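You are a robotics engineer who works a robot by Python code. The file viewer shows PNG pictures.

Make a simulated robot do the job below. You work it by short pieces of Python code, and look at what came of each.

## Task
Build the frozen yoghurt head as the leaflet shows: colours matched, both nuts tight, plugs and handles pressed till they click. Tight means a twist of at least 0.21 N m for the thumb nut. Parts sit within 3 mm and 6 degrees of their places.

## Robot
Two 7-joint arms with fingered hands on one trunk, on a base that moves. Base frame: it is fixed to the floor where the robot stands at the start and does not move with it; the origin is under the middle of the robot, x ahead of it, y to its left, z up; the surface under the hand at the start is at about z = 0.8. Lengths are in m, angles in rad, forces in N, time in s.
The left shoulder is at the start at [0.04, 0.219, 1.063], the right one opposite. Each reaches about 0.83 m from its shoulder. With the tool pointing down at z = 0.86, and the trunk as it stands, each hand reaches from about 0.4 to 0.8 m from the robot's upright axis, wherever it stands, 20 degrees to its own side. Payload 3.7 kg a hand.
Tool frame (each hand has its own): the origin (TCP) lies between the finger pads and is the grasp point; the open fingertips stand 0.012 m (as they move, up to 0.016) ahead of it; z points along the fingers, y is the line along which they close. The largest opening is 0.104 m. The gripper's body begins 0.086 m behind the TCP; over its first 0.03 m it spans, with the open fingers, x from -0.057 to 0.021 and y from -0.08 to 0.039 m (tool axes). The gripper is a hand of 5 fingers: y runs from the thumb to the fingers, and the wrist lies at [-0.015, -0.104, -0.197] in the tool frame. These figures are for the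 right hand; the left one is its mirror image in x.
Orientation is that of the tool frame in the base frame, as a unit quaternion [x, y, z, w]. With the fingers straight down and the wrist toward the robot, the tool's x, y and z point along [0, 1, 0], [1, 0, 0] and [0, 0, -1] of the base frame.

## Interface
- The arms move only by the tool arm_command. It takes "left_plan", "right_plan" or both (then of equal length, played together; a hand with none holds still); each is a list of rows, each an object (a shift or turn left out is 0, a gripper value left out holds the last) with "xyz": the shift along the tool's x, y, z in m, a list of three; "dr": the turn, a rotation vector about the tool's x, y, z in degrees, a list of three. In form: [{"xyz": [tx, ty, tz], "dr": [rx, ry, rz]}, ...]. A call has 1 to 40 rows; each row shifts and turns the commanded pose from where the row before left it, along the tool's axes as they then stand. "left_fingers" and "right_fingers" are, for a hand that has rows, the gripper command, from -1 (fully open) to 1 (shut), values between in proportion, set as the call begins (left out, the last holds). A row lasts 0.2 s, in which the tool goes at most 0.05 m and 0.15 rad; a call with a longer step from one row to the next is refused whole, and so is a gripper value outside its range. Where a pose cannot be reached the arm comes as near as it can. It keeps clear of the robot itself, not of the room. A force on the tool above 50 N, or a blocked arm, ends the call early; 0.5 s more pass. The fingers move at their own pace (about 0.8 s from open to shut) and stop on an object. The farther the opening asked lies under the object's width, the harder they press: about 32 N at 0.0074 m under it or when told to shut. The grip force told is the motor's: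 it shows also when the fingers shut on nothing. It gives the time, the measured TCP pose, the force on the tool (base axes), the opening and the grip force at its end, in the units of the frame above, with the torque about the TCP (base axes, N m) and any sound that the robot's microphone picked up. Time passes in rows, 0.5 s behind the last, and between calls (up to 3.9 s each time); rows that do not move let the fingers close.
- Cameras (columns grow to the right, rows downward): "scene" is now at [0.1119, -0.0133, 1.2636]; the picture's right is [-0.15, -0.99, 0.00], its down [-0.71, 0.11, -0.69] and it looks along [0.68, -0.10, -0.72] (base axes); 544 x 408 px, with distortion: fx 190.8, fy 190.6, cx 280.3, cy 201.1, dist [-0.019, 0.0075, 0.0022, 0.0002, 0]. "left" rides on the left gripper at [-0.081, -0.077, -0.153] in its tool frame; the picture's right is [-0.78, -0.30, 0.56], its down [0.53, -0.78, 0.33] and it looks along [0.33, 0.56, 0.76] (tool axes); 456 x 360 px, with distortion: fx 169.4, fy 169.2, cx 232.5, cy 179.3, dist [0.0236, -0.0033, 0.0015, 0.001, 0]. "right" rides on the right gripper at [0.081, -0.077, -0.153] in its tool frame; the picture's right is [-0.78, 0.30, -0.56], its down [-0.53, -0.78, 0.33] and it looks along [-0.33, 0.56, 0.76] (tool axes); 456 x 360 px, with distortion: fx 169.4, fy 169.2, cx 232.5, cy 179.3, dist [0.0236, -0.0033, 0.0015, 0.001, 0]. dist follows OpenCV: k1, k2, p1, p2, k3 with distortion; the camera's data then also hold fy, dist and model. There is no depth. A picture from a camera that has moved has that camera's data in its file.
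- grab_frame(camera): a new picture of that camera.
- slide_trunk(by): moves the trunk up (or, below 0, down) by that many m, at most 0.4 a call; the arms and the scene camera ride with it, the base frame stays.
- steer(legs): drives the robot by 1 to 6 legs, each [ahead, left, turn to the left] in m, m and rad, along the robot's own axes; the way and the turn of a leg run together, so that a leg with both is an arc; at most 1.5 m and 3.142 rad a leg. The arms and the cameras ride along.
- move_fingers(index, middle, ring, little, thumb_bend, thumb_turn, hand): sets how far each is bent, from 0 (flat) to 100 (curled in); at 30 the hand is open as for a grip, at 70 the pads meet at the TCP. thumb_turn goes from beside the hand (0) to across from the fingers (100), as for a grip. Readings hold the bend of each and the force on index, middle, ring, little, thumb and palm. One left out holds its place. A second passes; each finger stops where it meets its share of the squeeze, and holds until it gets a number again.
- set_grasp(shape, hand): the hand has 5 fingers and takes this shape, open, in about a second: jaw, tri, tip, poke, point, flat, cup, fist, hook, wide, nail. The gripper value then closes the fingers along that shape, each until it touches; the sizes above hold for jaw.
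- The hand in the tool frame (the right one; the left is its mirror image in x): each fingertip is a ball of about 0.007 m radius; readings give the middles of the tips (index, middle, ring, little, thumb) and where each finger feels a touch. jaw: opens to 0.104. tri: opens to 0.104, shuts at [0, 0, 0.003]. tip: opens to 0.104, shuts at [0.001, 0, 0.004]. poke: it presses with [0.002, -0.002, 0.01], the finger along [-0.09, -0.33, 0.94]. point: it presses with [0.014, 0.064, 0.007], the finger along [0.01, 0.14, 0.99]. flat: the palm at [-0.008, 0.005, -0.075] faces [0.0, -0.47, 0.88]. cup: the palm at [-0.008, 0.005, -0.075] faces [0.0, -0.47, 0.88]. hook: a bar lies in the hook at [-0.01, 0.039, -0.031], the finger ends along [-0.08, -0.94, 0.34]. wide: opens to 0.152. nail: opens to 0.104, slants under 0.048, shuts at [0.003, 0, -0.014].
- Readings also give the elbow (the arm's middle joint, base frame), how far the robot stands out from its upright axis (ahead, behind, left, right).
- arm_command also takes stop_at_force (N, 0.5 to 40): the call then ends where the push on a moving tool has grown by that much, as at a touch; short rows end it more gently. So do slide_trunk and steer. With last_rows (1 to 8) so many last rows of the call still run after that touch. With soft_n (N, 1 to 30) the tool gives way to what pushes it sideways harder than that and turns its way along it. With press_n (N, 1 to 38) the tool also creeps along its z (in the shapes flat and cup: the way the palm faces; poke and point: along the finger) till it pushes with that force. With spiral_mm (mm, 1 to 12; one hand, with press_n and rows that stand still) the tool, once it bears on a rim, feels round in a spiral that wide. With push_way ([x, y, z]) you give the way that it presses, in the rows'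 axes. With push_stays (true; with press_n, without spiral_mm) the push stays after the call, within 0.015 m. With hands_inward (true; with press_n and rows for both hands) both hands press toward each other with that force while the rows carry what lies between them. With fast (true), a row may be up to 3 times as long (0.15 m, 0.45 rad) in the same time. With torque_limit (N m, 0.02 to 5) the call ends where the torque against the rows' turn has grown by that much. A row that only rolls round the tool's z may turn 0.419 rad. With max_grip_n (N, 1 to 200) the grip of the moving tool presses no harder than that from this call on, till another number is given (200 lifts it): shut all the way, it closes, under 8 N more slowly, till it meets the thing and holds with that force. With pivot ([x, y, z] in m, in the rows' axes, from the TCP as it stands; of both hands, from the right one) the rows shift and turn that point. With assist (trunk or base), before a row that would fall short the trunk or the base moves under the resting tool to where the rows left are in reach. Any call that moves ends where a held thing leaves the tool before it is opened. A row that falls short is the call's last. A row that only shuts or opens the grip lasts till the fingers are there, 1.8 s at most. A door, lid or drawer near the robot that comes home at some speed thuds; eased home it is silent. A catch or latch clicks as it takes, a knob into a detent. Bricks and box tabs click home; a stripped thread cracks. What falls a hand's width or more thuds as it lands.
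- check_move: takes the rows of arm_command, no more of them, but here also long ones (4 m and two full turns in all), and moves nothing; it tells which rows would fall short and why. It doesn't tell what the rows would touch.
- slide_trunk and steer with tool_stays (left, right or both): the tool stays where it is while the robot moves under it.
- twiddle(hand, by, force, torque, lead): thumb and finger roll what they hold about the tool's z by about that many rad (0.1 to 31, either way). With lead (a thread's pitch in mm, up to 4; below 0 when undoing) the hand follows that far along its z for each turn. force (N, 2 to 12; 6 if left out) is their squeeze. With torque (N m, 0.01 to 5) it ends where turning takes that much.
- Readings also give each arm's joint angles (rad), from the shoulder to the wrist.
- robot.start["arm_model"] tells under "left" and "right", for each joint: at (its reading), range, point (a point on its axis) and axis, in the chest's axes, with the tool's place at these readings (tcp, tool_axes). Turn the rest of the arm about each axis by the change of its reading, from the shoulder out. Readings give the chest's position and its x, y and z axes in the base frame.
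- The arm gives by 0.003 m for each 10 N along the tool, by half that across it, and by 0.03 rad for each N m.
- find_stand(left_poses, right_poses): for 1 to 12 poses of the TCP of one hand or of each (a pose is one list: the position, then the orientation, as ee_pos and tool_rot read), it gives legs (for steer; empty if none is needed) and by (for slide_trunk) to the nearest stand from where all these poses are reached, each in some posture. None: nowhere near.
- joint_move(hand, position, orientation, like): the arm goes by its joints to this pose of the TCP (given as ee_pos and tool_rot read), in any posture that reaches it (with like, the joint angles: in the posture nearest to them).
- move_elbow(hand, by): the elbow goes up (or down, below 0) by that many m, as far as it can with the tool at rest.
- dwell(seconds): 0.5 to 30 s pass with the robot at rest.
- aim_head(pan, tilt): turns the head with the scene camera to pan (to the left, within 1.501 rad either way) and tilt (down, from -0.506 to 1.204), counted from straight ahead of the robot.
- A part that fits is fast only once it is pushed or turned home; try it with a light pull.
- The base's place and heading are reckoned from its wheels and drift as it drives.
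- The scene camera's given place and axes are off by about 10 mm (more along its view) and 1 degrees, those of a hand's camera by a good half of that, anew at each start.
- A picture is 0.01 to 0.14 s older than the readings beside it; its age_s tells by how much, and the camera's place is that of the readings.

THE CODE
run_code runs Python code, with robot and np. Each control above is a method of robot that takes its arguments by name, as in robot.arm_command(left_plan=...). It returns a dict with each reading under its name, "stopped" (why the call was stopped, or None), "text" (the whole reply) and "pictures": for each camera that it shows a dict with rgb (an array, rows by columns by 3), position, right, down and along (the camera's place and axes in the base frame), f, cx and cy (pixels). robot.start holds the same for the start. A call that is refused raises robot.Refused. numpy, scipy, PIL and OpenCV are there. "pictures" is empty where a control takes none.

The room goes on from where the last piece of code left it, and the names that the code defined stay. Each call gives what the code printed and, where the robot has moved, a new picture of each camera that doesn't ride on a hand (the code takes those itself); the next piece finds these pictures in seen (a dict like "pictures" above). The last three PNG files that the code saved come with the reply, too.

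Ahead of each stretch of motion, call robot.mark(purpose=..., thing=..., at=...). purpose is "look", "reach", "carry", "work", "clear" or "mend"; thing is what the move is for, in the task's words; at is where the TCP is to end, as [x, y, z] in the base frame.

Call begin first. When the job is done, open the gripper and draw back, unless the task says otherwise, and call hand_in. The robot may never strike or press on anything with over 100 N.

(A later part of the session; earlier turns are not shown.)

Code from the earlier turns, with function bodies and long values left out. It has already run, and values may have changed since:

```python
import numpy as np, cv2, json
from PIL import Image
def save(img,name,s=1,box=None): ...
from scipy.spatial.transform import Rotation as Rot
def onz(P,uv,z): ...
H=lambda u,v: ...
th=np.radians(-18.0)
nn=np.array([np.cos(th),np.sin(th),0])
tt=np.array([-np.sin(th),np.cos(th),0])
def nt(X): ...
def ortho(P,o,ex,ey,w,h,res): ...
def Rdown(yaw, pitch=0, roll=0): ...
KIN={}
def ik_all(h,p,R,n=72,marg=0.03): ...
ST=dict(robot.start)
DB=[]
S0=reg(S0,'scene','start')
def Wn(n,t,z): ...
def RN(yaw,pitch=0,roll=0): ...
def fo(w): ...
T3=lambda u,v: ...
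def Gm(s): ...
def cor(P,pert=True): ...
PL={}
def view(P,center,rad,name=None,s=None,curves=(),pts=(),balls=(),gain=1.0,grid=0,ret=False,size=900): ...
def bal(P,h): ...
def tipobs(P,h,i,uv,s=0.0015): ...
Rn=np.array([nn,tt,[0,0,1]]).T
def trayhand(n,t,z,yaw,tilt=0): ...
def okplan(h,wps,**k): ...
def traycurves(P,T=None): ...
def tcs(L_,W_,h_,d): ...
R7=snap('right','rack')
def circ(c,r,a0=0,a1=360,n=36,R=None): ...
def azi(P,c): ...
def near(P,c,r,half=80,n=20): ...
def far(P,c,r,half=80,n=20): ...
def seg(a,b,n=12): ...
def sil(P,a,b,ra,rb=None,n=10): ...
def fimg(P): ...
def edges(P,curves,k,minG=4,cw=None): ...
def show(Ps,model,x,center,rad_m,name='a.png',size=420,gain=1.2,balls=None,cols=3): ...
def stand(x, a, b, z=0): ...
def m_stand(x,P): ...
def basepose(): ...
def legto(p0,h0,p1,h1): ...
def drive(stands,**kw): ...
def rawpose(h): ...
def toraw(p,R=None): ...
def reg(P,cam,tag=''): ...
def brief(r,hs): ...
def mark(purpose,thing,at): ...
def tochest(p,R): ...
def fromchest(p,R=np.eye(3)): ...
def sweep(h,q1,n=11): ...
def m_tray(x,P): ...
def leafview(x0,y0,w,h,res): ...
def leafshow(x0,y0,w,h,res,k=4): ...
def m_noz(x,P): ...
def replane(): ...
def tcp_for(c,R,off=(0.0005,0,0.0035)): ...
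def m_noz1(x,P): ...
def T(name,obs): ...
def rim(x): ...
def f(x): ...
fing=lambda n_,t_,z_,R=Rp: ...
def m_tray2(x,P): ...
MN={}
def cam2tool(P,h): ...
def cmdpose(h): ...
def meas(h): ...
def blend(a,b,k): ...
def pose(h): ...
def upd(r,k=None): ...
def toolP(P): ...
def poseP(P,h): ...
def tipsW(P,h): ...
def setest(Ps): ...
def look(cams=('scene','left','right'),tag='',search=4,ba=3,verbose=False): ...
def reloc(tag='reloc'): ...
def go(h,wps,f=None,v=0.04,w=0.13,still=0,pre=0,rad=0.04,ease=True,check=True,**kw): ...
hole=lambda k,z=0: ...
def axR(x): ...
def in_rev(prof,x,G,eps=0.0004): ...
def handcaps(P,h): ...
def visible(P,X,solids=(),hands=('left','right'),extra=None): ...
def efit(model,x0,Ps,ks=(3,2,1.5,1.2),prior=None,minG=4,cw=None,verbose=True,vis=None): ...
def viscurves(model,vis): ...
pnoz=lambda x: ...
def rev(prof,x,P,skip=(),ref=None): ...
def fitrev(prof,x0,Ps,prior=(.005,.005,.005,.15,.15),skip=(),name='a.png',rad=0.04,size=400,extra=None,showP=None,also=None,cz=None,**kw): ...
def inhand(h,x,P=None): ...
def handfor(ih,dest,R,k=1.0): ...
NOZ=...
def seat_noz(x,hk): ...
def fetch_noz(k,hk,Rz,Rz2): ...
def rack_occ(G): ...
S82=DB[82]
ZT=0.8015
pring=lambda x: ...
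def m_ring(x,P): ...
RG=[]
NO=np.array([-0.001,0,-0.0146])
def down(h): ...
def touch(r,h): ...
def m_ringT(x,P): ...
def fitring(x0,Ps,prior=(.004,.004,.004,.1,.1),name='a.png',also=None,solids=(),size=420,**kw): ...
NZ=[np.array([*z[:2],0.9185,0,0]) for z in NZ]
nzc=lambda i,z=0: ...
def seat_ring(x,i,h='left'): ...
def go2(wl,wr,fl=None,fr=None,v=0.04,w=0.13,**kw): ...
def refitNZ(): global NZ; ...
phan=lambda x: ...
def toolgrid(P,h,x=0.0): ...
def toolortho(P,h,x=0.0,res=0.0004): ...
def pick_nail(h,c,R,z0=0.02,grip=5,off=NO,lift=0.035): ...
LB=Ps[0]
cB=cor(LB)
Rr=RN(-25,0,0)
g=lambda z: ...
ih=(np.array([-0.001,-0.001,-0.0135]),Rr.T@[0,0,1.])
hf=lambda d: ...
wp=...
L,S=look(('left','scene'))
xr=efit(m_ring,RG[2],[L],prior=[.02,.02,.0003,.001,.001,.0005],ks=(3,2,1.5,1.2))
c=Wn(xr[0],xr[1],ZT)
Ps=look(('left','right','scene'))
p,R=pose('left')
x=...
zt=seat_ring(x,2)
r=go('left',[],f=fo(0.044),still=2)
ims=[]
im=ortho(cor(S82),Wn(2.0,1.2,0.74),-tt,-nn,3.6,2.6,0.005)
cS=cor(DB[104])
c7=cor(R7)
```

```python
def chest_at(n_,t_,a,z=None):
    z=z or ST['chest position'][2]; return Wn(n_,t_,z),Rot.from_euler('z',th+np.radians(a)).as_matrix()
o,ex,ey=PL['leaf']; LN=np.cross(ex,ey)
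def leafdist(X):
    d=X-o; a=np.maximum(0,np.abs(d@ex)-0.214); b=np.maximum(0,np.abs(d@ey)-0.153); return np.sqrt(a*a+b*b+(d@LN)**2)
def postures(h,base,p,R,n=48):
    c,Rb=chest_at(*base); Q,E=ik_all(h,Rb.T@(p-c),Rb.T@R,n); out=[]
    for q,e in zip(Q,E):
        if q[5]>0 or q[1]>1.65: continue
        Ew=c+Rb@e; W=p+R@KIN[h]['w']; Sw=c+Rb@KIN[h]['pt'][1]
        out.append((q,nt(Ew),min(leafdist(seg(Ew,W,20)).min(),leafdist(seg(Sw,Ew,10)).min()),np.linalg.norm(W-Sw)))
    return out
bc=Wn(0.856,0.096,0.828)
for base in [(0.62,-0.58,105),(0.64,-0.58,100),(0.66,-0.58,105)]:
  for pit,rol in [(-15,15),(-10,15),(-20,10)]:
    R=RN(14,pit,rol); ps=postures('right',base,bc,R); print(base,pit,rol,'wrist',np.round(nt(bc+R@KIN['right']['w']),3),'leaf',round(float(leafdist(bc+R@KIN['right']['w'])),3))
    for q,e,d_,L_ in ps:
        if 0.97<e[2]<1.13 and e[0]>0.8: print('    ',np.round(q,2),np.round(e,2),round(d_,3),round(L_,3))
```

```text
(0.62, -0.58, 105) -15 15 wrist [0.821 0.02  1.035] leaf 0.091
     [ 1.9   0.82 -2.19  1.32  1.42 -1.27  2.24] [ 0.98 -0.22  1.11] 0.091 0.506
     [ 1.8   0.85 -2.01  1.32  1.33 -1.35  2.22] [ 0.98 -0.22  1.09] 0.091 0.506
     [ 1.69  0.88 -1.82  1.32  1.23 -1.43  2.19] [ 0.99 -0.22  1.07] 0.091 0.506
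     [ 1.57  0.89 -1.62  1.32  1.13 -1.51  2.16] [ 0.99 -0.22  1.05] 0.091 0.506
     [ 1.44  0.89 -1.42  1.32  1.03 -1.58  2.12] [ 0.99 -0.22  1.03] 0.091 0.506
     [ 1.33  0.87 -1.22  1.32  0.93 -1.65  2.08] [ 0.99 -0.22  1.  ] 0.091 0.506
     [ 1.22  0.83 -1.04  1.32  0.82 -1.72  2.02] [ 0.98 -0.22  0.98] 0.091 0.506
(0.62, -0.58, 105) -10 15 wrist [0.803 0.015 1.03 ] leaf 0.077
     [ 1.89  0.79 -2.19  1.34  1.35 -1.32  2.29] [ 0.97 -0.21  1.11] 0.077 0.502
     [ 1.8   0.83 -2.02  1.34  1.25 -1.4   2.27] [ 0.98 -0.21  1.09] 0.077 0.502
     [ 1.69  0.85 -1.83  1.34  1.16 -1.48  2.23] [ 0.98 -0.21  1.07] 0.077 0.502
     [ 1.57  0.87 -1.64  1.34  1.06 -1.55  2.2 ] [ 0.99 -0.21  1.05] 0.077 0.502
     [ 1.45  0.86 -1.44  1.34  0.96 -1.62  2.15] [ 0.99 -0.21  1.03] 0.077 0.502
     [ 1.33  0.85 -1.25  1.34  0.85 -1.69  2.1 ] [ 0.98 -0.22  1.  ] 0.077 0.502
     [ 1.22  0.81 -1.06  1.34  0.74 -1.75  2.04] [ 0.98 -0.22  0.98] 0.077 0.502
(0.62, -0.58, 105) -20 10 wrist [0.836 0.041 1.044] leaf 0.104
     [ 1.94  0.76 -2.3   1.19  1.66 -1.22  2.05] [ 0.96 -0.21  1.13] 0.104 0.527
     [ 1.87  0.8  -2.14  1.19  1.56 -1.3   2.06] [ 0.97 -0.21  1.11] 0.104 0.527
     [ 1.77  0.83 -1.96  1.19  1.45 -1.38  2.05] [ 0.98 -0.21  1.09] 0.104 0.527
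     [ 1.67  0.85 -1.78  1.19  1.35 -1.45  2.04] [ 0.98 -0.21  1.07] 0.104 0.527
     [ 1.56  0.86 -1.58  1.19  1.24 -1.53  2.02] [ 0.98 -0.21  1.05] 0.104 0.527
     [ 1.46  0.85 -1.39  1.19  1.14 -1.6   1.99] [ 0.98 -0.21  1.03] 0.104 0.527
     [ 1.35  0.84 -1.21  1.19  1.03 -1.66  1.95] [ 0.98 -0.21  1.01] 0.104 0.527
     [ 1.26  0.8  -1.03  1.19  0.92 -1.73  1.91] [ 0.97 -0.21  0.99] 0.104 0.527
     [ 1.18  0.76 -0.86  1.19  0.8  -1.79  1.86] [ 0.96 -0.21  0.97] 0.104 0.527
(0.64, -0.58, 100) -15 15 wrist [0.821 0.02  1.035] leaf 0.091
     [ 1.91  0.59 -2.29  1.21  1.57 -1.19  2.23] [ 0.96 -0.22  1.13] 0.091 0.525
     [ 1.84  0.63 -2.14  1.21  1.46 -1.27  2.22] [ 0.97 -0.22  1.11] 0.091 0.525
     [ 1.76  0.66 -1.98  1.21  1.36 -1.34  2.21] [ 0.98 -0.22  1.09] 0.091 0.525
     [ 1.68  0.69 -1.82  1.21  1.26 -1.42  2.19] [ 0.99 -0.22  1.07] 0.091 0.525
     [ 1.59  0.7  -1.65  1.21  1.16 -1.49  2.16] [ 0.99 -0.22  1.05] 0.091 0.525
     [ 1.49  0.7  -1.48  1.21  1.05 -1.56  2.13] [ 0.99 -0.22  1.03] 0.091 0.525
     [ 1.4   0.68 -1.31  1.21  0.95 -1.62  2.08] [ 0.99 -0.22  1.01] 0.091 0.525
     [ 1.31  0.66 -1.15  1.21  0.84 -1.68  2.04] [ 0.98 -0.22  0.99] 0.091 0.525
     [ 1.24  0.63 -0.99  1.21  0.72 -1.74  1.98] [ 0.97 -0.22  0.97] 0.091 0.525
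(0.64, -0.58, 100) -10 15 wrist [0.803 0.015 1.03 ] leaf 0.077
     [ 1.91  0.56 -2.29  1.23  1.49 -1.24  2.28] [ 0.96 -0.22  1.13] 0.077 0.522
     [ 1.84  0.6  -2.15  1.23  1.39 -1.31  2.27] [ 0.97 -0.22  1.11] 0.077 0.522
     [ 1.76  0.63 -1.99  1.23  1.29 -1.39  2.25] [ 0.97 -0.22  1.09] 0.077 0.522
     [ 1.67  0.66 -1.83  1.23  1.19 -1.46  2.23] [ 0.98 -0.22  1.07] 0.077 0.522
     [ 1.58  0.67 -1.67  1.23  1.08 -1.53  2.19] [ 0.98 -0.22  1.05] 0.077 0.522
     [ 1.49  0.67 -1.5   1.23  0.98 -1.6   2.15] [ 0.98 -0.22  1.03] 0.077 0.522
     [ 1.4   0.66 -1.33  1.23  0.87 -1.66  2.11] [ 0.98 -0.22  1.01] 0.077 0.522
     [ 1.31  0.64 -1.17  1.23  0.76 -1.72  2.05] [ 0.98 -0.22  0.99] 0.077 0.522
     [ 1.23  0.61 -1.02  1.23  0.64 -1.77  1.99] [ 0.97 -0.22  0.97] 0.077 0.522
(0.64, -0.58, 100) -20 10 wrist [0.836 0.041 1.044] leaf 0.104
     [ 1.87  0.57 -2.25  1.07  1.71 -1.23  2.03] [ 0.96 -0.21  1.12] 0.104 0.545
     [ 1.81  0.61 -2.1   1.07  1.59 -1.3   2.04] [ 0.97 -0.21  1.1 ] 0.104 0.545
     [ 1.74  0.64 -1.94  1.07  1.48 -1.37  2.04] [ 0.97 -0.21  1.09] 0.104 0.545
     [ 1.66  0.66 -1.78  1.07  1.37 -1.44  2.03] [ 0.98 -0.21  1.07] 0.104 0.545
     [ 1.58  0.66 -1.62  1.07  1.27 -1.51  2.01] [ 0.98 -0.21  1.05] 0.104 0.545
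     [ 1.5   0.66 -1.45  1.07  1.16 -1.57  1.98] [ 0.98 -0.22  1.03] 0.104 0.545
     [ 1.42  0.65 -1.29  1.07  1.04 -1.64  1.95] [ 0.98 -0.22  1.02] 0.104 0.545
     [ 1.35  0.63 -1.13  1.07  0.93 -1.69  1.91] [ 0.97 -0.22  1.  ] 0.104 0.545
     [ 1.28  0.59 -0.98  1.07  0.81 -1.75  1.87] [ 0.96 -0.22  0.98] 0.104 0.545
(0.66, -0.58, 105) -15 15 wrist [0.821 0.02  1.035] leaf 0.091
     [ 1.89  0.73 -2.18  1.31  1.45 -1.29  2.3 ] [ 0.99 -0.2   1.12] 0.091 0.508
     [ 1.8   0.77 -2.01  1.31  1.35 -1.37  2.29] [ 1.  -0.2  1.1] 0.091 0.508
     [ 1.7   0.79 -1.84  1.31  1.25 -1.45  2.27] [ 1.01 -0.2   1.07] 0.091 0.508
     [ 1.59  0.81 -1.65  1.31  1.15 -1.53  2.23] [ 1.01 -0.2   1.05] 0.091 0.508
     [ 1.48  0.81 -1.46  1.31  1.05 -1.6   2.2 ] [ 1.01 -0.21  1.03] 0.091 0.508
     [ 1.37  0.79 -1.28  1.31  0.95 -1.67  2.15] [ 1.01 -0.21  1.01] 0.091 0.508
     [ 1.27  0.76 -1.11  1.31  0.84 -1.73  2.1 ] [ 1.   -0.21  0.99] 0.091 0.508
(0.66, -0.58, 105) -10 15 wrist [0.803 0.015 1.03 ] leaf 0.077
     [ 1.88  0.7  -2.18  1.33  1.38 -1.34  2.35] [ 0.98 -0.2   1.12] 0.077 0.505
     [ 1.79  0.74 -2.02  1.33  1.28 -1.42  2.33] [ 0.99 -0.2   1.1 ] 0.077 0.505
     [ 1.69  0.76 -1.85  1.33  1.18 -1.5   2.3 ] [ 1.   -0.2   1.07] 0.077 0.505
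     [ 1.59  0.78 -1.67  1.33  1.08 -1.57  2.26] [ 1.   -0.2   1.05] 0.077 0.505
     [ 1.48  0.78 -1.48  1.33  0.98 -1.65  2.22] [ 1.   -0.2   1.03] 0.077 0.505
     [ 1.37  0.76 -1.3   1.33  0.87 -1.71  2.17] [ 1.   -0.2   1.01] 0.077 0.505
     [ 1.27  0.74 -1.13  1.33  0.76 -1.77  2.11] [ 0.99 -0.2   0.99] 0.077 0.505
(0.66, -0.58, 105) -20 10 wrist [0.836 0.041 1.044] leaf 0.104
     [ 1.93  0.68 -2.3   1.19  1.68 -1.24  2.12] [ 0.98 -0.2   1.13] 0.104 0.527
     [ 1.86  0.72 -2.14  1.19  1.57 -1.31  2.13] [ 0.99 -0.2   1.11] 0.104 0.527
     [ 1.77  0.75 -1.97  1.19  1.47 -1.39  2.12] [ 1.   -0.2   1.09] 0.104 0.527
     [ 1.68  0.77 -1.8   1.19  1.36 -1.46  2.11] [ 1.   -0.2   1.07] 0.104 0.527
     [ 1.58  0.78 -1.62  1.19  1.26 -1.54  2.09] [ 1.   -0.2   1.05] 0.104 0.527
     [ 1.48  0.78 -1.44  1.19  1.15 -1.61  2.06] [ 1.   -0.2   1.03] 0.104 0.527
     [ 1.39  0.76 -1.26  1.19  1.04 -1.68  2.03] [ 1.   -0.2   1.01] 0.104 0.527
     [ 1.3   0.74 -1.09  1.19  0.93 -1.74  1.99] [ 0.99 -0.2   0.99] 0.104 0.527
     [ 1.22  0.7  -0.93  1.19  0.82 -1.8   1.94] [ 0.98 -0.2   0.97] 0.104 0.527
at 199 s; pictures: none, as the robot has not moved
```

```python
def carried(base,p,R):
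    # pose now, that becomes (p,R) once the base stands at base
    c1,R1=chest_at(*base,z=1e-9); p0,h0=basepose(); R0_=Rot.from_euler('z',h0).as_matrix(); return p0+R0_@R1.T@(p-c1),R0_@R1.T@R
def robotframe(x,y,z,yaw,pitch=0,roll=0):
    p0,h0=basepose(); R0_=Rot.from_euler('z',h0).as_matrix(); return p0+R0_@np.array([x,y,z]),R0_@Rdown(yaw,pitch,roll)
BR=(0.62,-0.58,105); Rblk=RN(14,-18,14)
wr=carried(BR,Wn(0.865,-0.13,0.97),Rblk); wl=robotframe(0.38,0.24,1.07,-40,15); print(nt(wr[0]),nt(wl[0]))
p,R=pose('left'); pr,Rr_=pose('right')
mark('reach','door block',Wn(0.856,0.096,0.83))
r=upd(robot.set_grasp(shape='jaw',hand='right'))
r=go2([(p+[0,0,0.06],R,0.02),(Wn(0.495,0.13,1.045),R),(Wn(0.50,0.27,1.07),RN(-40,5,0)),wl],[((pr+wr[0])/2+[0,0,0.01],RN(-35,-5,0)),wr],fr=-1,w=0.14)
Ps=look(('scene','left','right'))
for i in range(3): x=fitring([*NZ[i][:2],0.9168,0,0],[Ps[0],DB[108]] if i<2 else Ps[:1],solids=[(NOZ,NZ[i])],name=None,prior=[.004,.004,.002,.05,.05])
view(Ps[0],hole(0,0.0),45,'a.png',size=630)
```

```text
[ 0.314 -0.161  0.97 ] [0.5415 0.3868 1.07  ]
t=205.6 stopped: None | 
  left nt [0.5419 0.3858 1.0701] F [-0.7, -0.6, 0.1] M [0.01, -0.01, 0.0] w 0.044 gf 0.1 ff [0.0, 0.0, 0.0, 0.0, 0.0, 0.0]
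  right nt [ 0.3148 -0.1604  0.9708] F [0.5, -0.2, -0.5] M [0.0, 0.01, 0.0] w 0.0979 gf 0.1 ff [0.0, 0.0, 0.0, 0.0, 0.1, 0.0]
  q [ 1.7   1.38 -0.99  2.14  1.85 -1.24  0.19] [ 1.93  1.31 -1.47  2.18  1.52 -2.02  2.48]
imgs [('scene', 110, 135), ('left', 111, 115), ('right', 112, 1)] [('l', [0.5422, 0.3859, 1.0692]), ('r', [0.3144, -0.1602, 0.9709])]
fit [ 0.4997  0.2202  0.9168 -0.0004  0.0254] sd [ 0.5  0.4  0.4 26.7 25.7] res [(110, 0.24, 62), (108, 0.34, 34)]
fit [0.4991 0.1674 0.9169 0.018  0.0238] sd [ 1.1  0.4  1.1 37.2 27.9] res [(110, 0.17, 62), (108, 0.35, 11)]
fit [0.5019 0.112  0.9169 0.0174 0.0151] sd [ 1.6  0.8  1.7 38.6 31.7] res [(110, 0.23, 62)]
a.png img 110 x0,y0,s 207 166 7
at 215 s; pictures: scene, a.png
```

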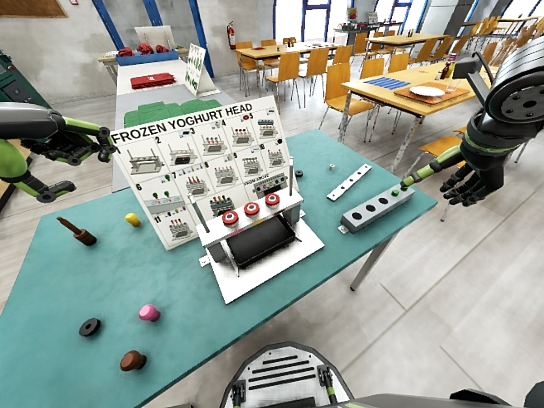

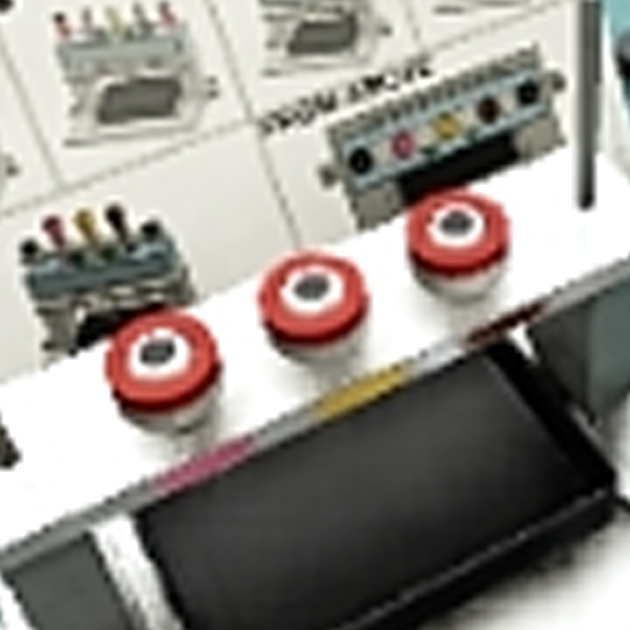

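```python
r=drive([(-0.02,-0.28,28),(0.06,-0.65,55),(0.36,-0.76,78)])
Ps=reloc()
print(ST['stands out'])
```

```text
legs [[-0.157 -0.595  0.868]
 [-0.187 -0.333  0.471]
 [ 0.019 -0.321  0.401]]
t=224.7 stopped: None | cut short: leg 1
  left nt [ 0.2184 -0.3332  1.0695] F [-0.2, 0.4, 0.3] M [0.03, 0.0, 0.01] w 0.044 gf 0.1 ff [0.0, 0.0, 0.0, 0.1, 0.1, 0.0]
  right nt [ 0.8035 -0.4247  0.9716] F [-0.2, 0.3, 0.1] M [0.0, -0.03, 0.01] w 0.0979 gf 0.1 ff [0.0, 0.1, 0.0, 0.0, 0.0, 0.1]
base nt [ 0.4038 -0.7436  0.    ] 82.22297405389338
BA pts 233 obs 9333 median px 0.10 >1.5px 2
  scene [-2.9 -1.6 13.3] [ 0.25 -1.24  0.43] sd [0.5 0.5 0.4] [0.04 0.04 0.03]
  left [-0.8 -2.5 16.2] [-0.58  0.55 -0.12] sd [0.3 0.3 0.4] [0.03 0.03 0.03]
  right [ -0.8  -3.9 -13.3] [0.13 0.04 0.67] sd [0.3 0.3 0.4] [0.03 0.03 0.03]
  stop 2 [-0.0033 -0.0019 -0.0051] sd [0.0002 0.0005 0.0007]
  stop 3 [ 0.0014  0.0105 -0.0249] sd [0.0009 0.0013 0.0017]
imgs [113, 114, 115] [19, 69, 1] [3, 6, 0] drift [ 0.0047  0.0124 -0.0198] base nt [ 0.3897 -0.7383  0.    ] 81.08780842965211
[0.431, 0.405, 0.598, 0.589]
at 234 s; pictures: scene
```

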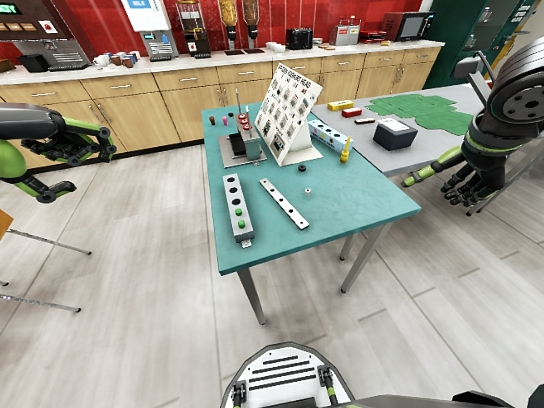

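```python
print([l for l in r['text'].split('\n') if not l.startswith(('left_','right_'))])
S=Ps[0]; cS=cor(S)
for uv in [(89,253),(78,310),(5,283),(263,323),(343,291),(342,259)]: print(uv,nt(onz(cS,uv,0)))
print('seat',nt(onz(cS,(12,217),0.45)))
save(Ps[1]['rgb'],'a.png',2); save(Ps[2]['rgb'],'b.png',2)
```

```text
['time: 224.7', 'trunk travel left (down, up): [-0.287, 0.185]', 'robot x, y, heading: [0.1618, -0.8293, 1.126]', 'stands out: [0.431, 0.405, 0.598, 0.589]', 'chest position: [0.1595, -0.8332, 1.0494]', 'chest axes: [[0.433, 0.9014, -0.0003], [-0.9014, 0.433, 0.0006], [0.0006, 0.0, 1.0]]', 'head pan, tilt: [-0.148, 0.805]', 'cut short: leg 1']
(89, 253) [-0.7602  0.4694  0.    ]
(78, 310) [-0.674   0.0473  0.    ]
(5, 283) [-1.2104  0.3893  0.    ]
(263, 323) [ 0.3749 -0.3472  0.    ]
(343, 291) [ 0.889 -0.328  0.   ]
(342, 259) [ 0.9909 -0.1361  0.    ]
seat [-0.8433  0.4737  0.45  ]
at 234 s; pictures: a.png, b.png
```

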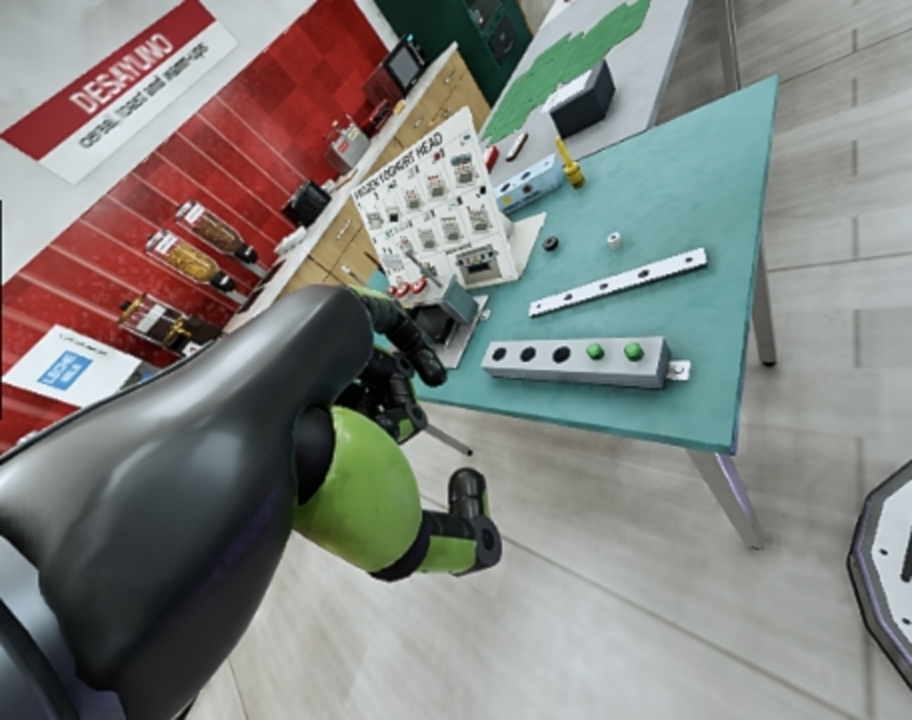

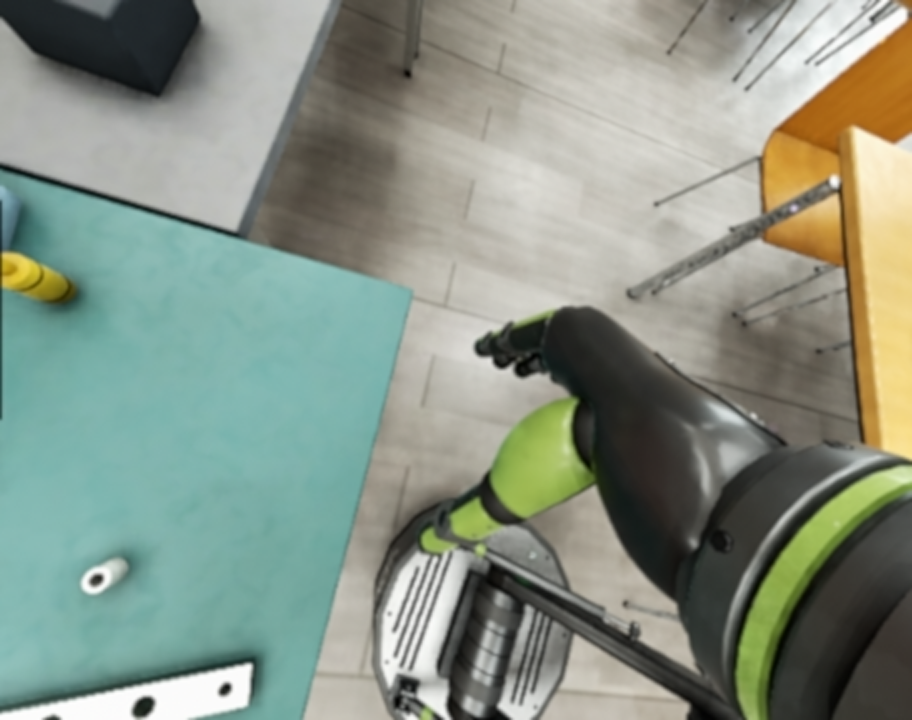

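```python
r=drive([(0.628,-0.585,104)]); print([l for l in r['text'].split('\n') if not l.startswith(('left_','right_'))][-1])
Ps=reloc()
save(Ps[2]['rgb'],'a.png',2); view(Ps[0],Wn(0.8,0.0,0.85),80,'b.png')
```

```text
legs [[ 0.143 -0.247  0.4  ]]
t=238.4 stopped: None | 
  left nt [ 0.3059 -0.272   1.0701] F [0.7, -0.7, -1.2] M [0.01, 0.01, -0.02] w 0.044 gf 0.1 ff [0.1, 0.0, 0.1, 0.0, 0.0, 0.0]
  right nt [ 0.8829 -0.1399  0.9708] F [-0.6, -0.1, 0.7] M [-0.01, 0.0, -0.01] w 0.0979 gf 0.0 ff [0.0, 0.1, 0.1, 0.0, 0.1, 0.0]
base nt [ 0.6318 -0.5878  0.    ] 103.94882445537196
head pan, tilt: [-0.148, 0.805]
BA pts 234 obs 9457 median px 0.10 >1.5px 2
  scene [-2.9 -1.7 13.4] [ 0.24 -1.25  0.43] sd [0.5 0.5 0.4] [0.04 0.04 0.03]
  left [-0.9 -2.6 16.2] [-0.59  0.55 -0.12] sd [0.3 0.3 0.4] [0.03 0.03 0.03]
  right [ -0.8  -4.  -13.2] [0.13 0.04 0.67] sd [0.3 0.3 0.4] [0.03 0.03 0.03]
  stop 3 [ 0.0012  0.0108 -0.0258] sd [0.0009 0.0012 0.0015]
  stop 4 [ 0.0045  0.0123 -0.0302] sd [0.0007 0.0009 0.0012]
imgs [116, 117, 118] [12, 99, 5] [0, 7, 0] drift [ 0.0031  0.0018 -0.0053] base nt [ 0.631  -0.5884  0.    ] 103.64488528258596
b.png img 116 x0,y0,s 279 104 5
at 248 s; pictures: scene, a.png, b.png
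```

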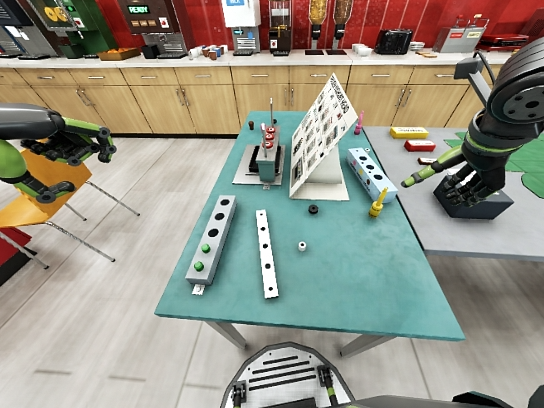

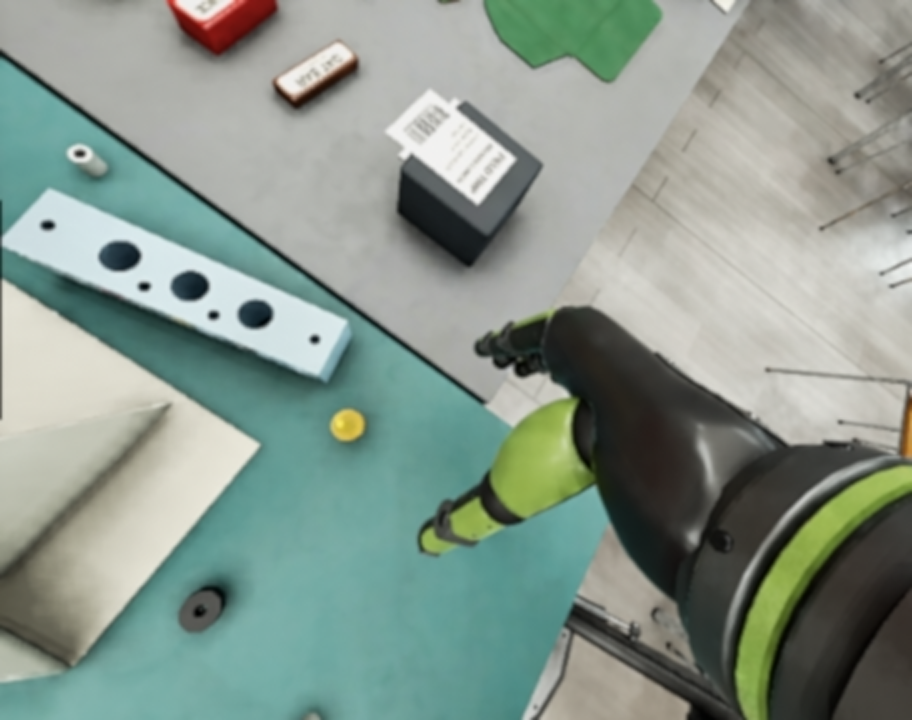

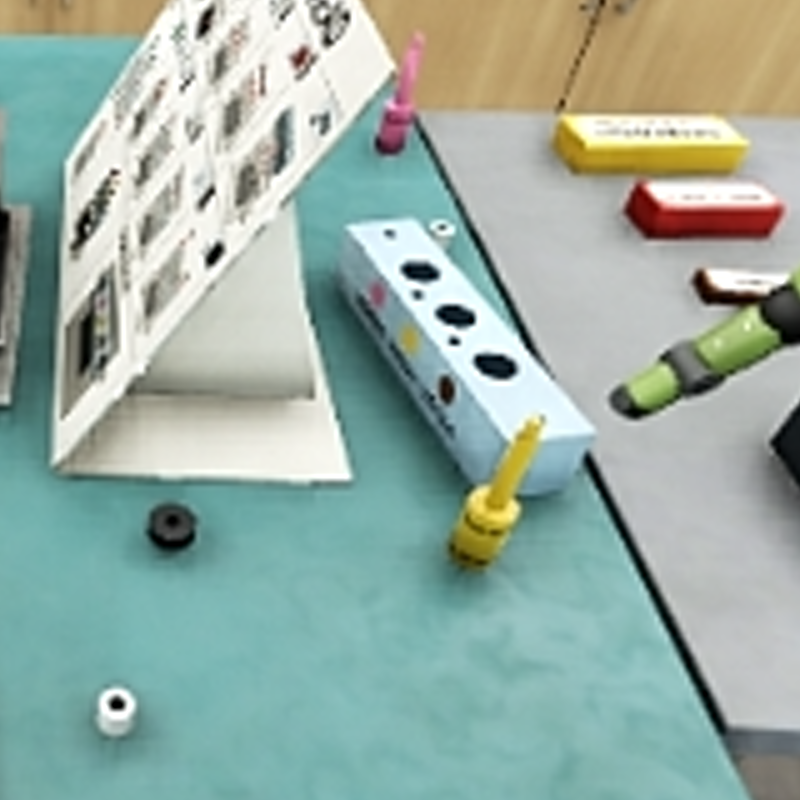

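```python
S116,L117,R118=Ps
BD=dict(L=0.126,W=0.029,H=0.049,rb=0.0125,rs=0.004,pb=-0.0165,pa=0.027,rp=0.004,pitch=0.0542)
def blkR(x): return Rn@Rot.from_rotvec(x[3:6]).as_matrix()
def m_blk(x,P):
    d=dict(BD); d.update(zip(['L','W','H','rb','rs','pb','pa','rp','pitch'],x[6:])); c=Wn(*x[:3]); R=blkR(x); f=lambda b,a,z=0:c+R@np.array([b,a,z]); cs=[]
    for k in(-1,0,1): cs.append(circ(f(0,k*d['pitch']),d['rb'],0,345,24,R))
    for k in(-2,2): cs.append(circ(f(0,k*d['pitch']),d['rs'],0,330,12,R))
    for k in(-1,1): cs.append(circ(f(d['pb'],k*d['pa']),d['rp'],0,330,12,R))
    for z in(0,-d['H']):
        for s in(-1,1): cs+=[seg(f(s*d['W'],-d['L']*.95,z),f(s*d['W'],d['L']*.95,z),40),seg(f(-d['W']*.8,s*d['L'],z),f(d['W']*.8,s*d['L'],z),10)]
    for s in(-1,1):
        for u in(-1,1): cs.append(seg(f(s*d['W'],u*d['L'],-0.005),f(s*d['W'],u*d['L'],-d['H']+0.005),8))
    return cs
def in_blk(x,G,eps=0.0006):
    d=dict(BD); d.update(zip(['L','W','H'],x[6:9])); L_=(G-Wn(*x[:3]))@blkR(x); return (np.abs(L_[...,0])<d['W']-eps)&(np.abs(L_[...,1])<d['L']-eps)&(L_[...,2]<-eps)&(L_[...,2]>-d['H']+eps)
def in_leaf(G):
    o,ex,ey=PL['leaf']; d=G-o; return (np.abs(d@ex)<0.215)&(np.abs(d@ey)<0.155)&(np.abs(d@np.cross(ex,ey))<0.004)
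def fitblk(x0,Ps,prior=None,name='a.png',size=600,rad=0.14,cols=3,also=None,**kw):
    vis=lambda x,P,X:visible(P,X,extra=lambda G:in_blk(x,G)|in_leaf(G)); x=efit(m_blk,x0,Ps,prior=prior or [.01]*3+[.1]*3,vis=vis,**kw); m=viscurves(m_blk,vis)
    if name: show(Ps,(lambda x,P:m(x,P)+also(P)) if also else m,x,Wn(*x[:3]),rad,name,size=size,cols=cols)
    return x
cR=cor(R118); a,b=nt(onz(cR,H(48,225),0.85)),nt(onz(cR,H(315,339),0.85)); print(a,b,np.linalg.norm(a-b))
x0=[*((a+b)/2),0,0,np.arctan2(b[0]-a[0],a[1]-b[1])]+[BD[k] for k in['L','W','H','rb','rs','pb','pa','rp','pitch']]
xb=fitblk(x0,[R118,S116,DB[102],DB[3]],prior=[.01]*3+[.002,.002,.1]+[.003]*8+[.0003],size=560,cols=2,ks=(4,3,2,1.5,1.2))
```

```text
[0.8298 0.2022 0.85  ] [ 0.8815 -0.0078  0.85  ] 0.21624478956420817
fit [ 0.8551  0.0971  0.8506  0.0009 -0.0016  0.2401  0.125   0.0284  0.0484  0.0131  0.0038 -0.0149  0.0274  0.0037  0.0542] sd [0.1 0.1 0.1 1.2 1.8 1.  0.2 0.1 0.4 0.1 0.2 0.2 0.2 0.2 0.1] res [(118, 0.22, 286), (116, 0.18, 293), (102, 0.17, 251), (3, 0.16, 143)]
at 248 s; pictures: a.png
```

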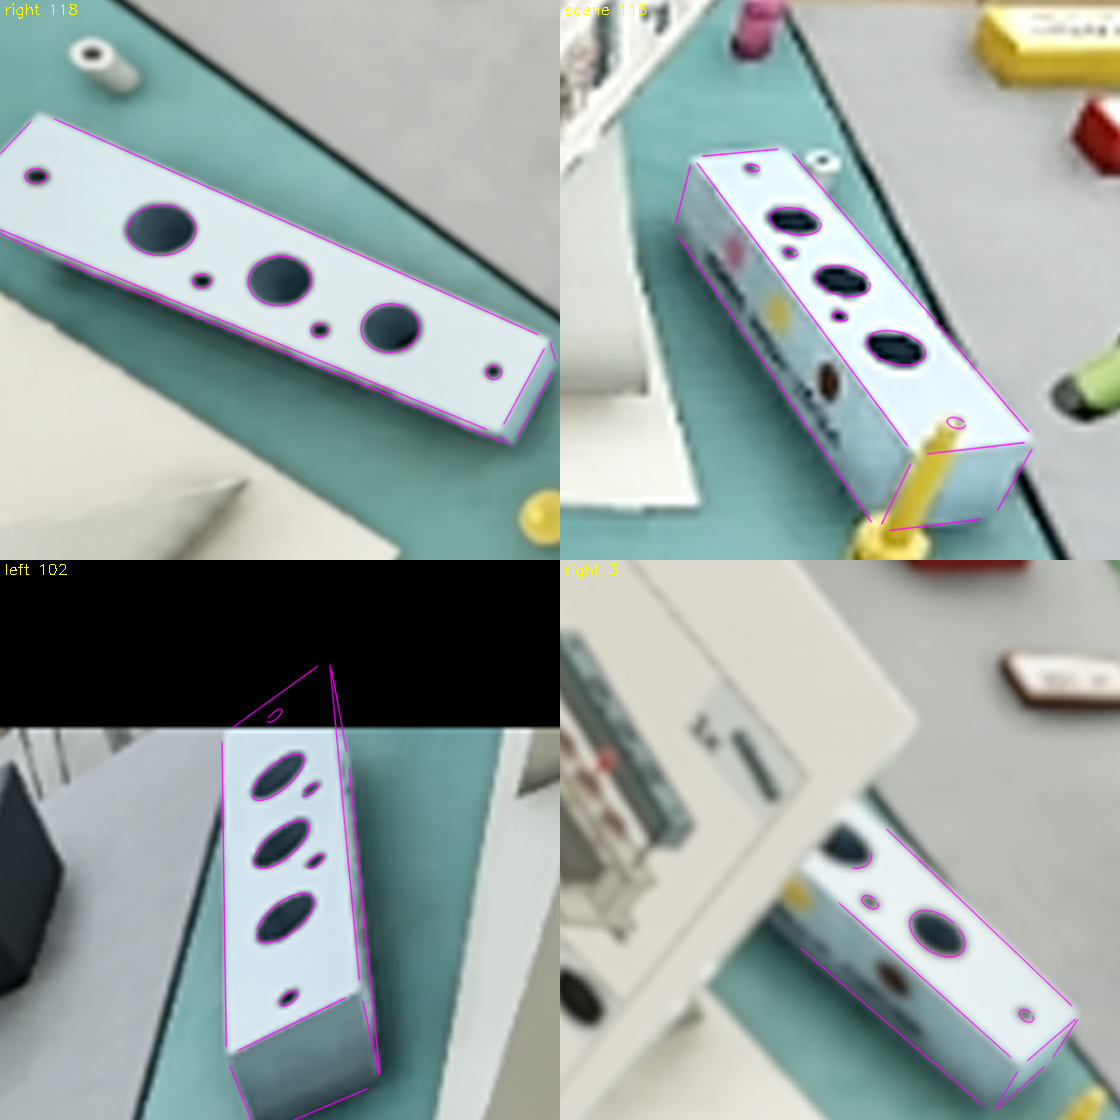

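```python
BD.update(L=0.125,W=0.0283,H=0.0495,rb=0.013,rs=0.004,pb=-0.015,pa=0.0271,rp=0.0037,pitch=0.0542); xb=xb[:6]
Rblk=RN(np.degrees(xb[5]),-14,12); gb=Wn(xb[0],xb[1],0.8305)+blkR(xb)[:,1]*0.002
for op in(0.078,0.056):
    y=op/2+0.007; print(np.round(nt(np.array([[0.006,y,0.003],[-0.011,y,0.004],[-0.028,y,0],[-0.043,y-.002,-0.016],[0,-y,0.002]])@Rblk.T+gb)[:,2],4))
print(leafdist(gb+Rblk@KIN['right']['w']),leafdist(gb+Rblk@MN['right'][0]))
mark('reach','door block',gb)
r=go('right',[(Wn(0.868,0.04,0.955),Rblk),(gb+[0,0,0.075],Rblk,0.025),(gb+[0,0,0.035],Rblk)],f=fo(0.08),v=0.035)
Ra,S=look(('right','scene'))
xb2=fitblk(xb,[Ra,S],prior=[.01,.01,.001,.002,.002,.1],size=600,ks=(3,2,1.5,1.2)); print(xb2-xb)
```

```text
[0.8177 0.8134 0.8137 0.8264 0.8397]
[0.8204 0.816  0.8164 0.829  0.8371]
0.08318131317981758 0.09562329100156709
t=250.9 stopped: None | 
  right nt [0.8552 0.1008 0.8659] F [-0.3, -0.6, -0.7] M [-0.02, -0.03, -0.05] w 0.078 gf 0.1 ff [0.0, 0.0, 0.1, 0.0, 0.0, 0.1]
   err mm [1.2 3.5 0.8] deg [-0.   0.3  0. ] q [ 1.64  0.75 -1.61  1.15  1.18 -1.6   2.04]
imgs [('right', 119, 8), ('scene', 120, 11)] [('r', [0.8549, 0.1012, 0.8658])]
fit [ 0.8556  0.0976  0.8501  0.0007 -0.0029  0.2384] sd [0.1 0.1 0.2 1.6 1.8 1.5] res [(119, 0.27, 175), (120, 0.15, 260)]
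[ 0.0004  0.0006 -0.0006 -0.0003 -0.0013 -0.0016]
at 251 s; pictures: scene, a.png
```

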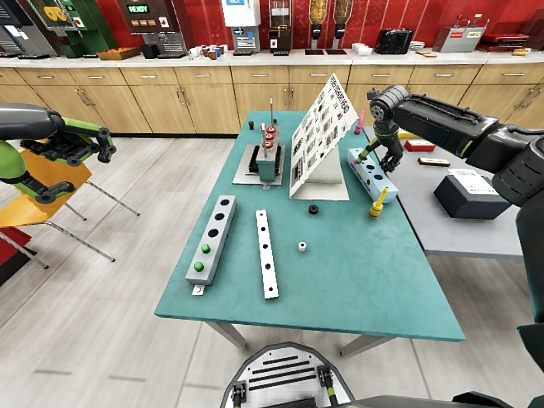

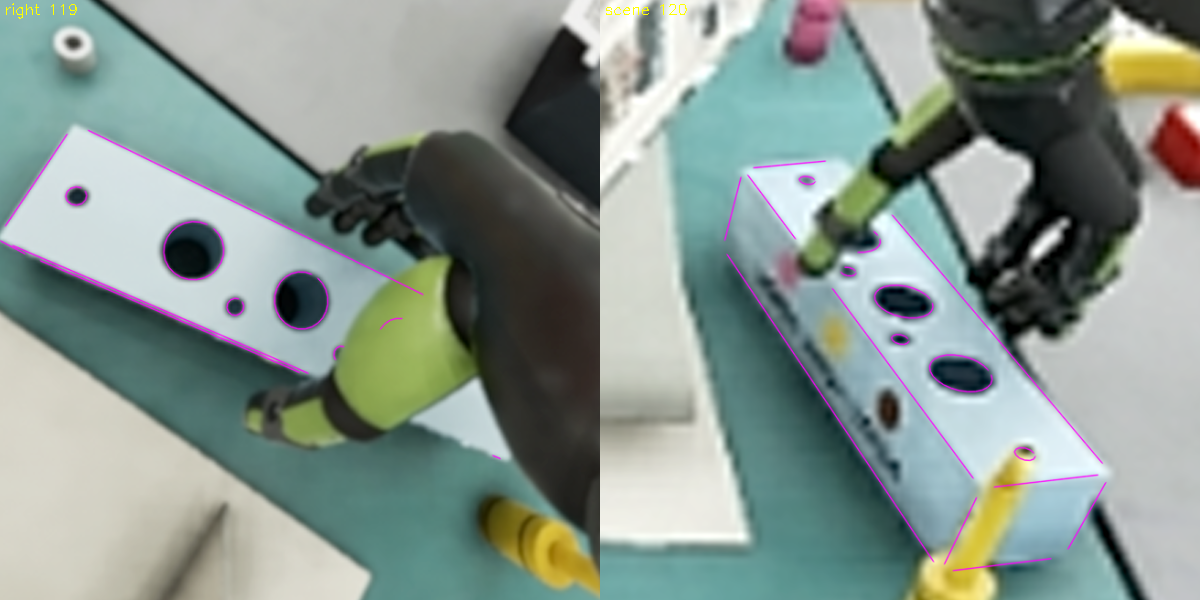

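```python
gb=Wn(xb2[0],xb2[1],0.8300)+blkR(xb)[:,1]*0.002
r=go('right',[(gb+[0,0,0.015],Rblk,0.006),(gb,Rblk)],v=0.012)
r=go('right',[],f=1,still=6,max_grip_n=30); print(r['right_fingertips'],touch(r,'right'))
assert 0.048<r['right_grip_width']<0.068
mark('carry','door block',hole(0,0.045))
p,R=pose('right')
r=go('right',[(p+[0,0,0.025],R)],v=0.01,still=3); print(touch(r,'right'))
Ra,S=look(('right','scene'))
xb3=fitblk(xb2+[0,0,0.024,0,0,0],[Ra,S],prior=[.01,.01,.01,.1,.1,.1],size=600,ks=(4,3,2,1.5,1.2)); print(xb3-xb2)
```

```text
t=252.2 stopped: None | 
  right nt [0.8551 0.0994 0.8301] F [0.2, -0.4, 1.1] M [0.01, 0.0, 0.01] w 0.078 gf 0.0 ff [0.0, 0.0, 0.1, 0.1, 0.0, 0.0]
   err mm [ 0.1 -0.3  0.1] deg [-0.3 -0.4  0. ] q [ 1.58  0.76 -1.62  1.18  1.14 -1.55  2.08]
t=254.4 stopped: None | 
  right nt [0.8551 0.0993 0.8301] F [-0.6, 0.1, -0.8] M [0.04, -0.2, 0.11] w 0.0468 gf 30.0 ff [14.8, 8.9, 3.8, 0.2, 27.9, 0.0]
[[0.0057, 0.0352, 0.0041], [-0.0107, 0.0344, 0.003], [-0.0277, 0.0347, 0.0006], [-0.0424, 0.037, -0.0113], [0.0005, -0.0313, 0.0032]] ['right_touch: [[0.0057, 0.0306, 0.0048], [-0.0109, 0.0317, 0.0049], [-0.0289, 0.0307, 0.0011], -, [0.0002, -0.0284, 0.0025]]']
Traceback (most recent call last):
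  File "code92", line 5, in <module>
    assert 0.048<r['right_grip_width']<0.068
           ^^^^^^^^^^^^^^^^^^^^^^^^^^^^^^^^^
AssertionError
at 254 s; pictures: scene
```

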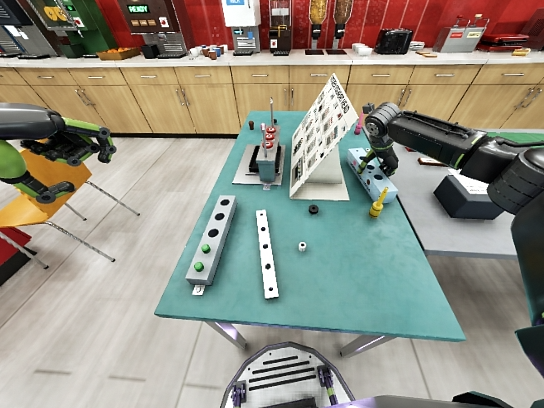

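```python
mark('carry','door block',hole(0,0.045))
p,R=pose('right')
r=go('right',[(p+[0,0,0.025],R)],v=0.01,still=3); print(touch(r,'right'))
Ra,S=look(('right','scene'))
xb3=fitblk(xb2+[0,0,0.024,0,0,0],[Ra,S],prior=[.01,.01,.01,.1,.1,.1],size=600,ks=(5,4,3,2,1.5,1.2)); print(xb3-xb2)
```

```text
t=255.9 stopped: None | 
  right nt [0.8552 0.0998 0.854 ] F [-0.3, 0.2, -7.4] M [0.01, 0.01, 0.01] w 0.0462 gf 29.6 ff [16.0, 8.6, 4.2, 0.0, 28.5, 0.0]
   err mm [ 0.2  0.5 -1.1] deg [-0.1  0.3 -0.1] q [ 1.63  0.76 -1.62  1.17  1.17 -1.58  2.06]
['right_touch: [[0.0054, 0.031, 0.0046], [-0.0107, 0.0314, 0.005], [-0.0276, 0.0299, 0.0005], -, [0.0008, -0.0278, 0.0019]]']
imgs [('right', 121, 8), ('scene', 122, 10)] [('r', [0.8551, 0.0994, 0.8541])]
fit [ 0.856   0.0993  0.8742 -0.0143  0.0218  0.2156] sd [0.1 0.1 0.2 2.2 3.5 1.2] res [(121, 0.18, 161), (122, 0.1, 236)]
[ 0.0004  0.0016  0.0242 -0.015   0.0247 -0.0228]
at 256 s; pictures: scene, a.png
```

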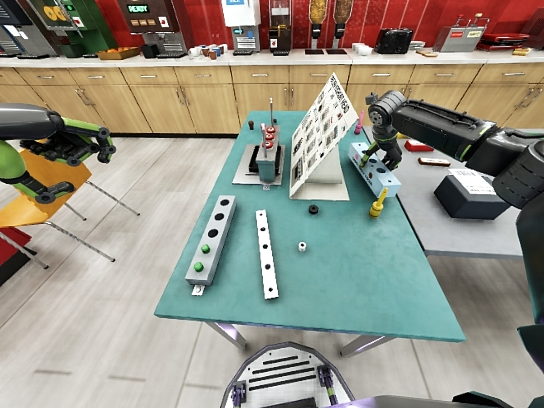

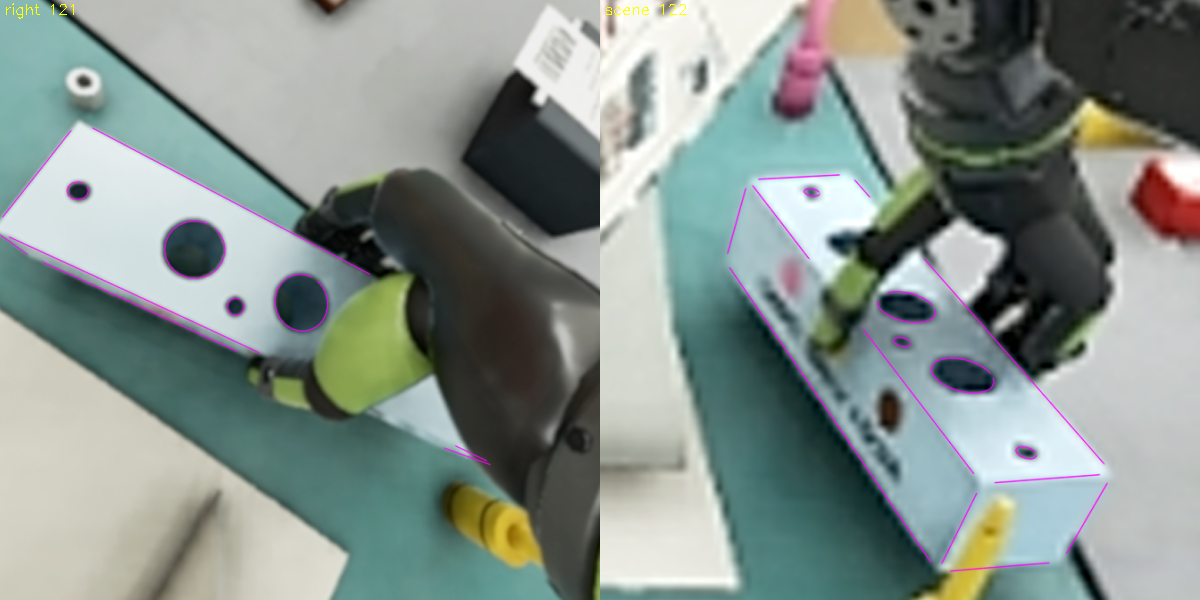

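```python
p,R=pose('right'); bT=(R.T@(Wn(*xb3[:3])-p),R.T@blkR(xb3))
def blkhand(c,yaw):
    R=Rn@Rot.from_euler('z',yaw,degrees=True).as_matrix()@bT[1].T; return np.array(c)-R@bT[0],R
r=upd(robot.slide_trunk(by=0.11),{'left':1,'right':1}); brief(r,['right']); print(r['chest position'])
hd=np.degrees(basepose()[1]-th)
wp=[blkhand(Wn(0.86,0.0,1.01),13),blkhand(Wn(0.845,-0.17,1.04),22),blkhand(Wn(0.76,-0.19,1.07),65),blkhand(robotframe(0.41,-0.13,1.085,0)[0],hd-4)]
print(nt(wp[-1][0]))
r=go('right',wp,f=1,max_grip_n=200,v=0.035,w=0.10,still=2); print(touch(r,'right'))
Ra,S=look(('right','scene')); p,R=pose('right')
def blkpred():
    p,R=pose('right'); return np.r_[nt(p+R@bT[0]),Rot.from_matrix(Rn.T@R@bT[1]).as_rotvec()]
x0=blkpred(); xb4=fitblk(x0,[Ra,S],prior=[.01,.01,.01,.1,.1,.1],size=500,ks=(5,4,3,2,1.5,1.2)); print(xb4-x0)
```

```text
t=257.7 stopped: None | 
  right nt [0.8539 0.1009 0.9633] F [0.2, -0.8, -6.0] M [-0.01, -0.01, 0.02] w 0.0455 gf 29.9 ff [15.4, 8.8, 4.7, 0.0, 28.6, 0.0]
[0.4352, -0.7508, 1.1578]
[ 0.6594 -0.16    1.0648]
t=263.6 stopped: None | 
  right nt [ 0.6579 -0.1607  1.065 ] F [0.5, -0.1, -7.4] M [0.01, 0.02, 0.0] w 0.0453 gf 31.6 ff [16.8, 8.6, 3.5, 0.0, 28.8, 0.1]
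   err mm [-1.5 -0.7  0.2] deg [ 0.3 -0.1 -0.3] q [ 1.8   0.9  -1.41  2.15  1.49 -1.49  1.42]
['right_touch: [[0.005, 0.0295, 0.0052], [-0.0114, 0.0304, 0.0053], [-0.0283, 0.0304, 0.0011], -, [0.0009, -0.027, 0.0021]]']
imgs [('right', 123, 67), ('scene', 124, 7)] [('r', [0.6583, -0.1609, 1.0648])]
fit [ 0.6584 -0.1601  1.0837 -0.0134  0.0001  1.7224] sd [0.1 0.1 0.2 3.7 3.6 1.6] res [(123, 0.3, 159), (124, 0.17, 236)]
[-0.0004  0.0004 -0.0013 -0.0176  0.0056 -0.011 ]
at 264 s; pictures: scene, a.png
```

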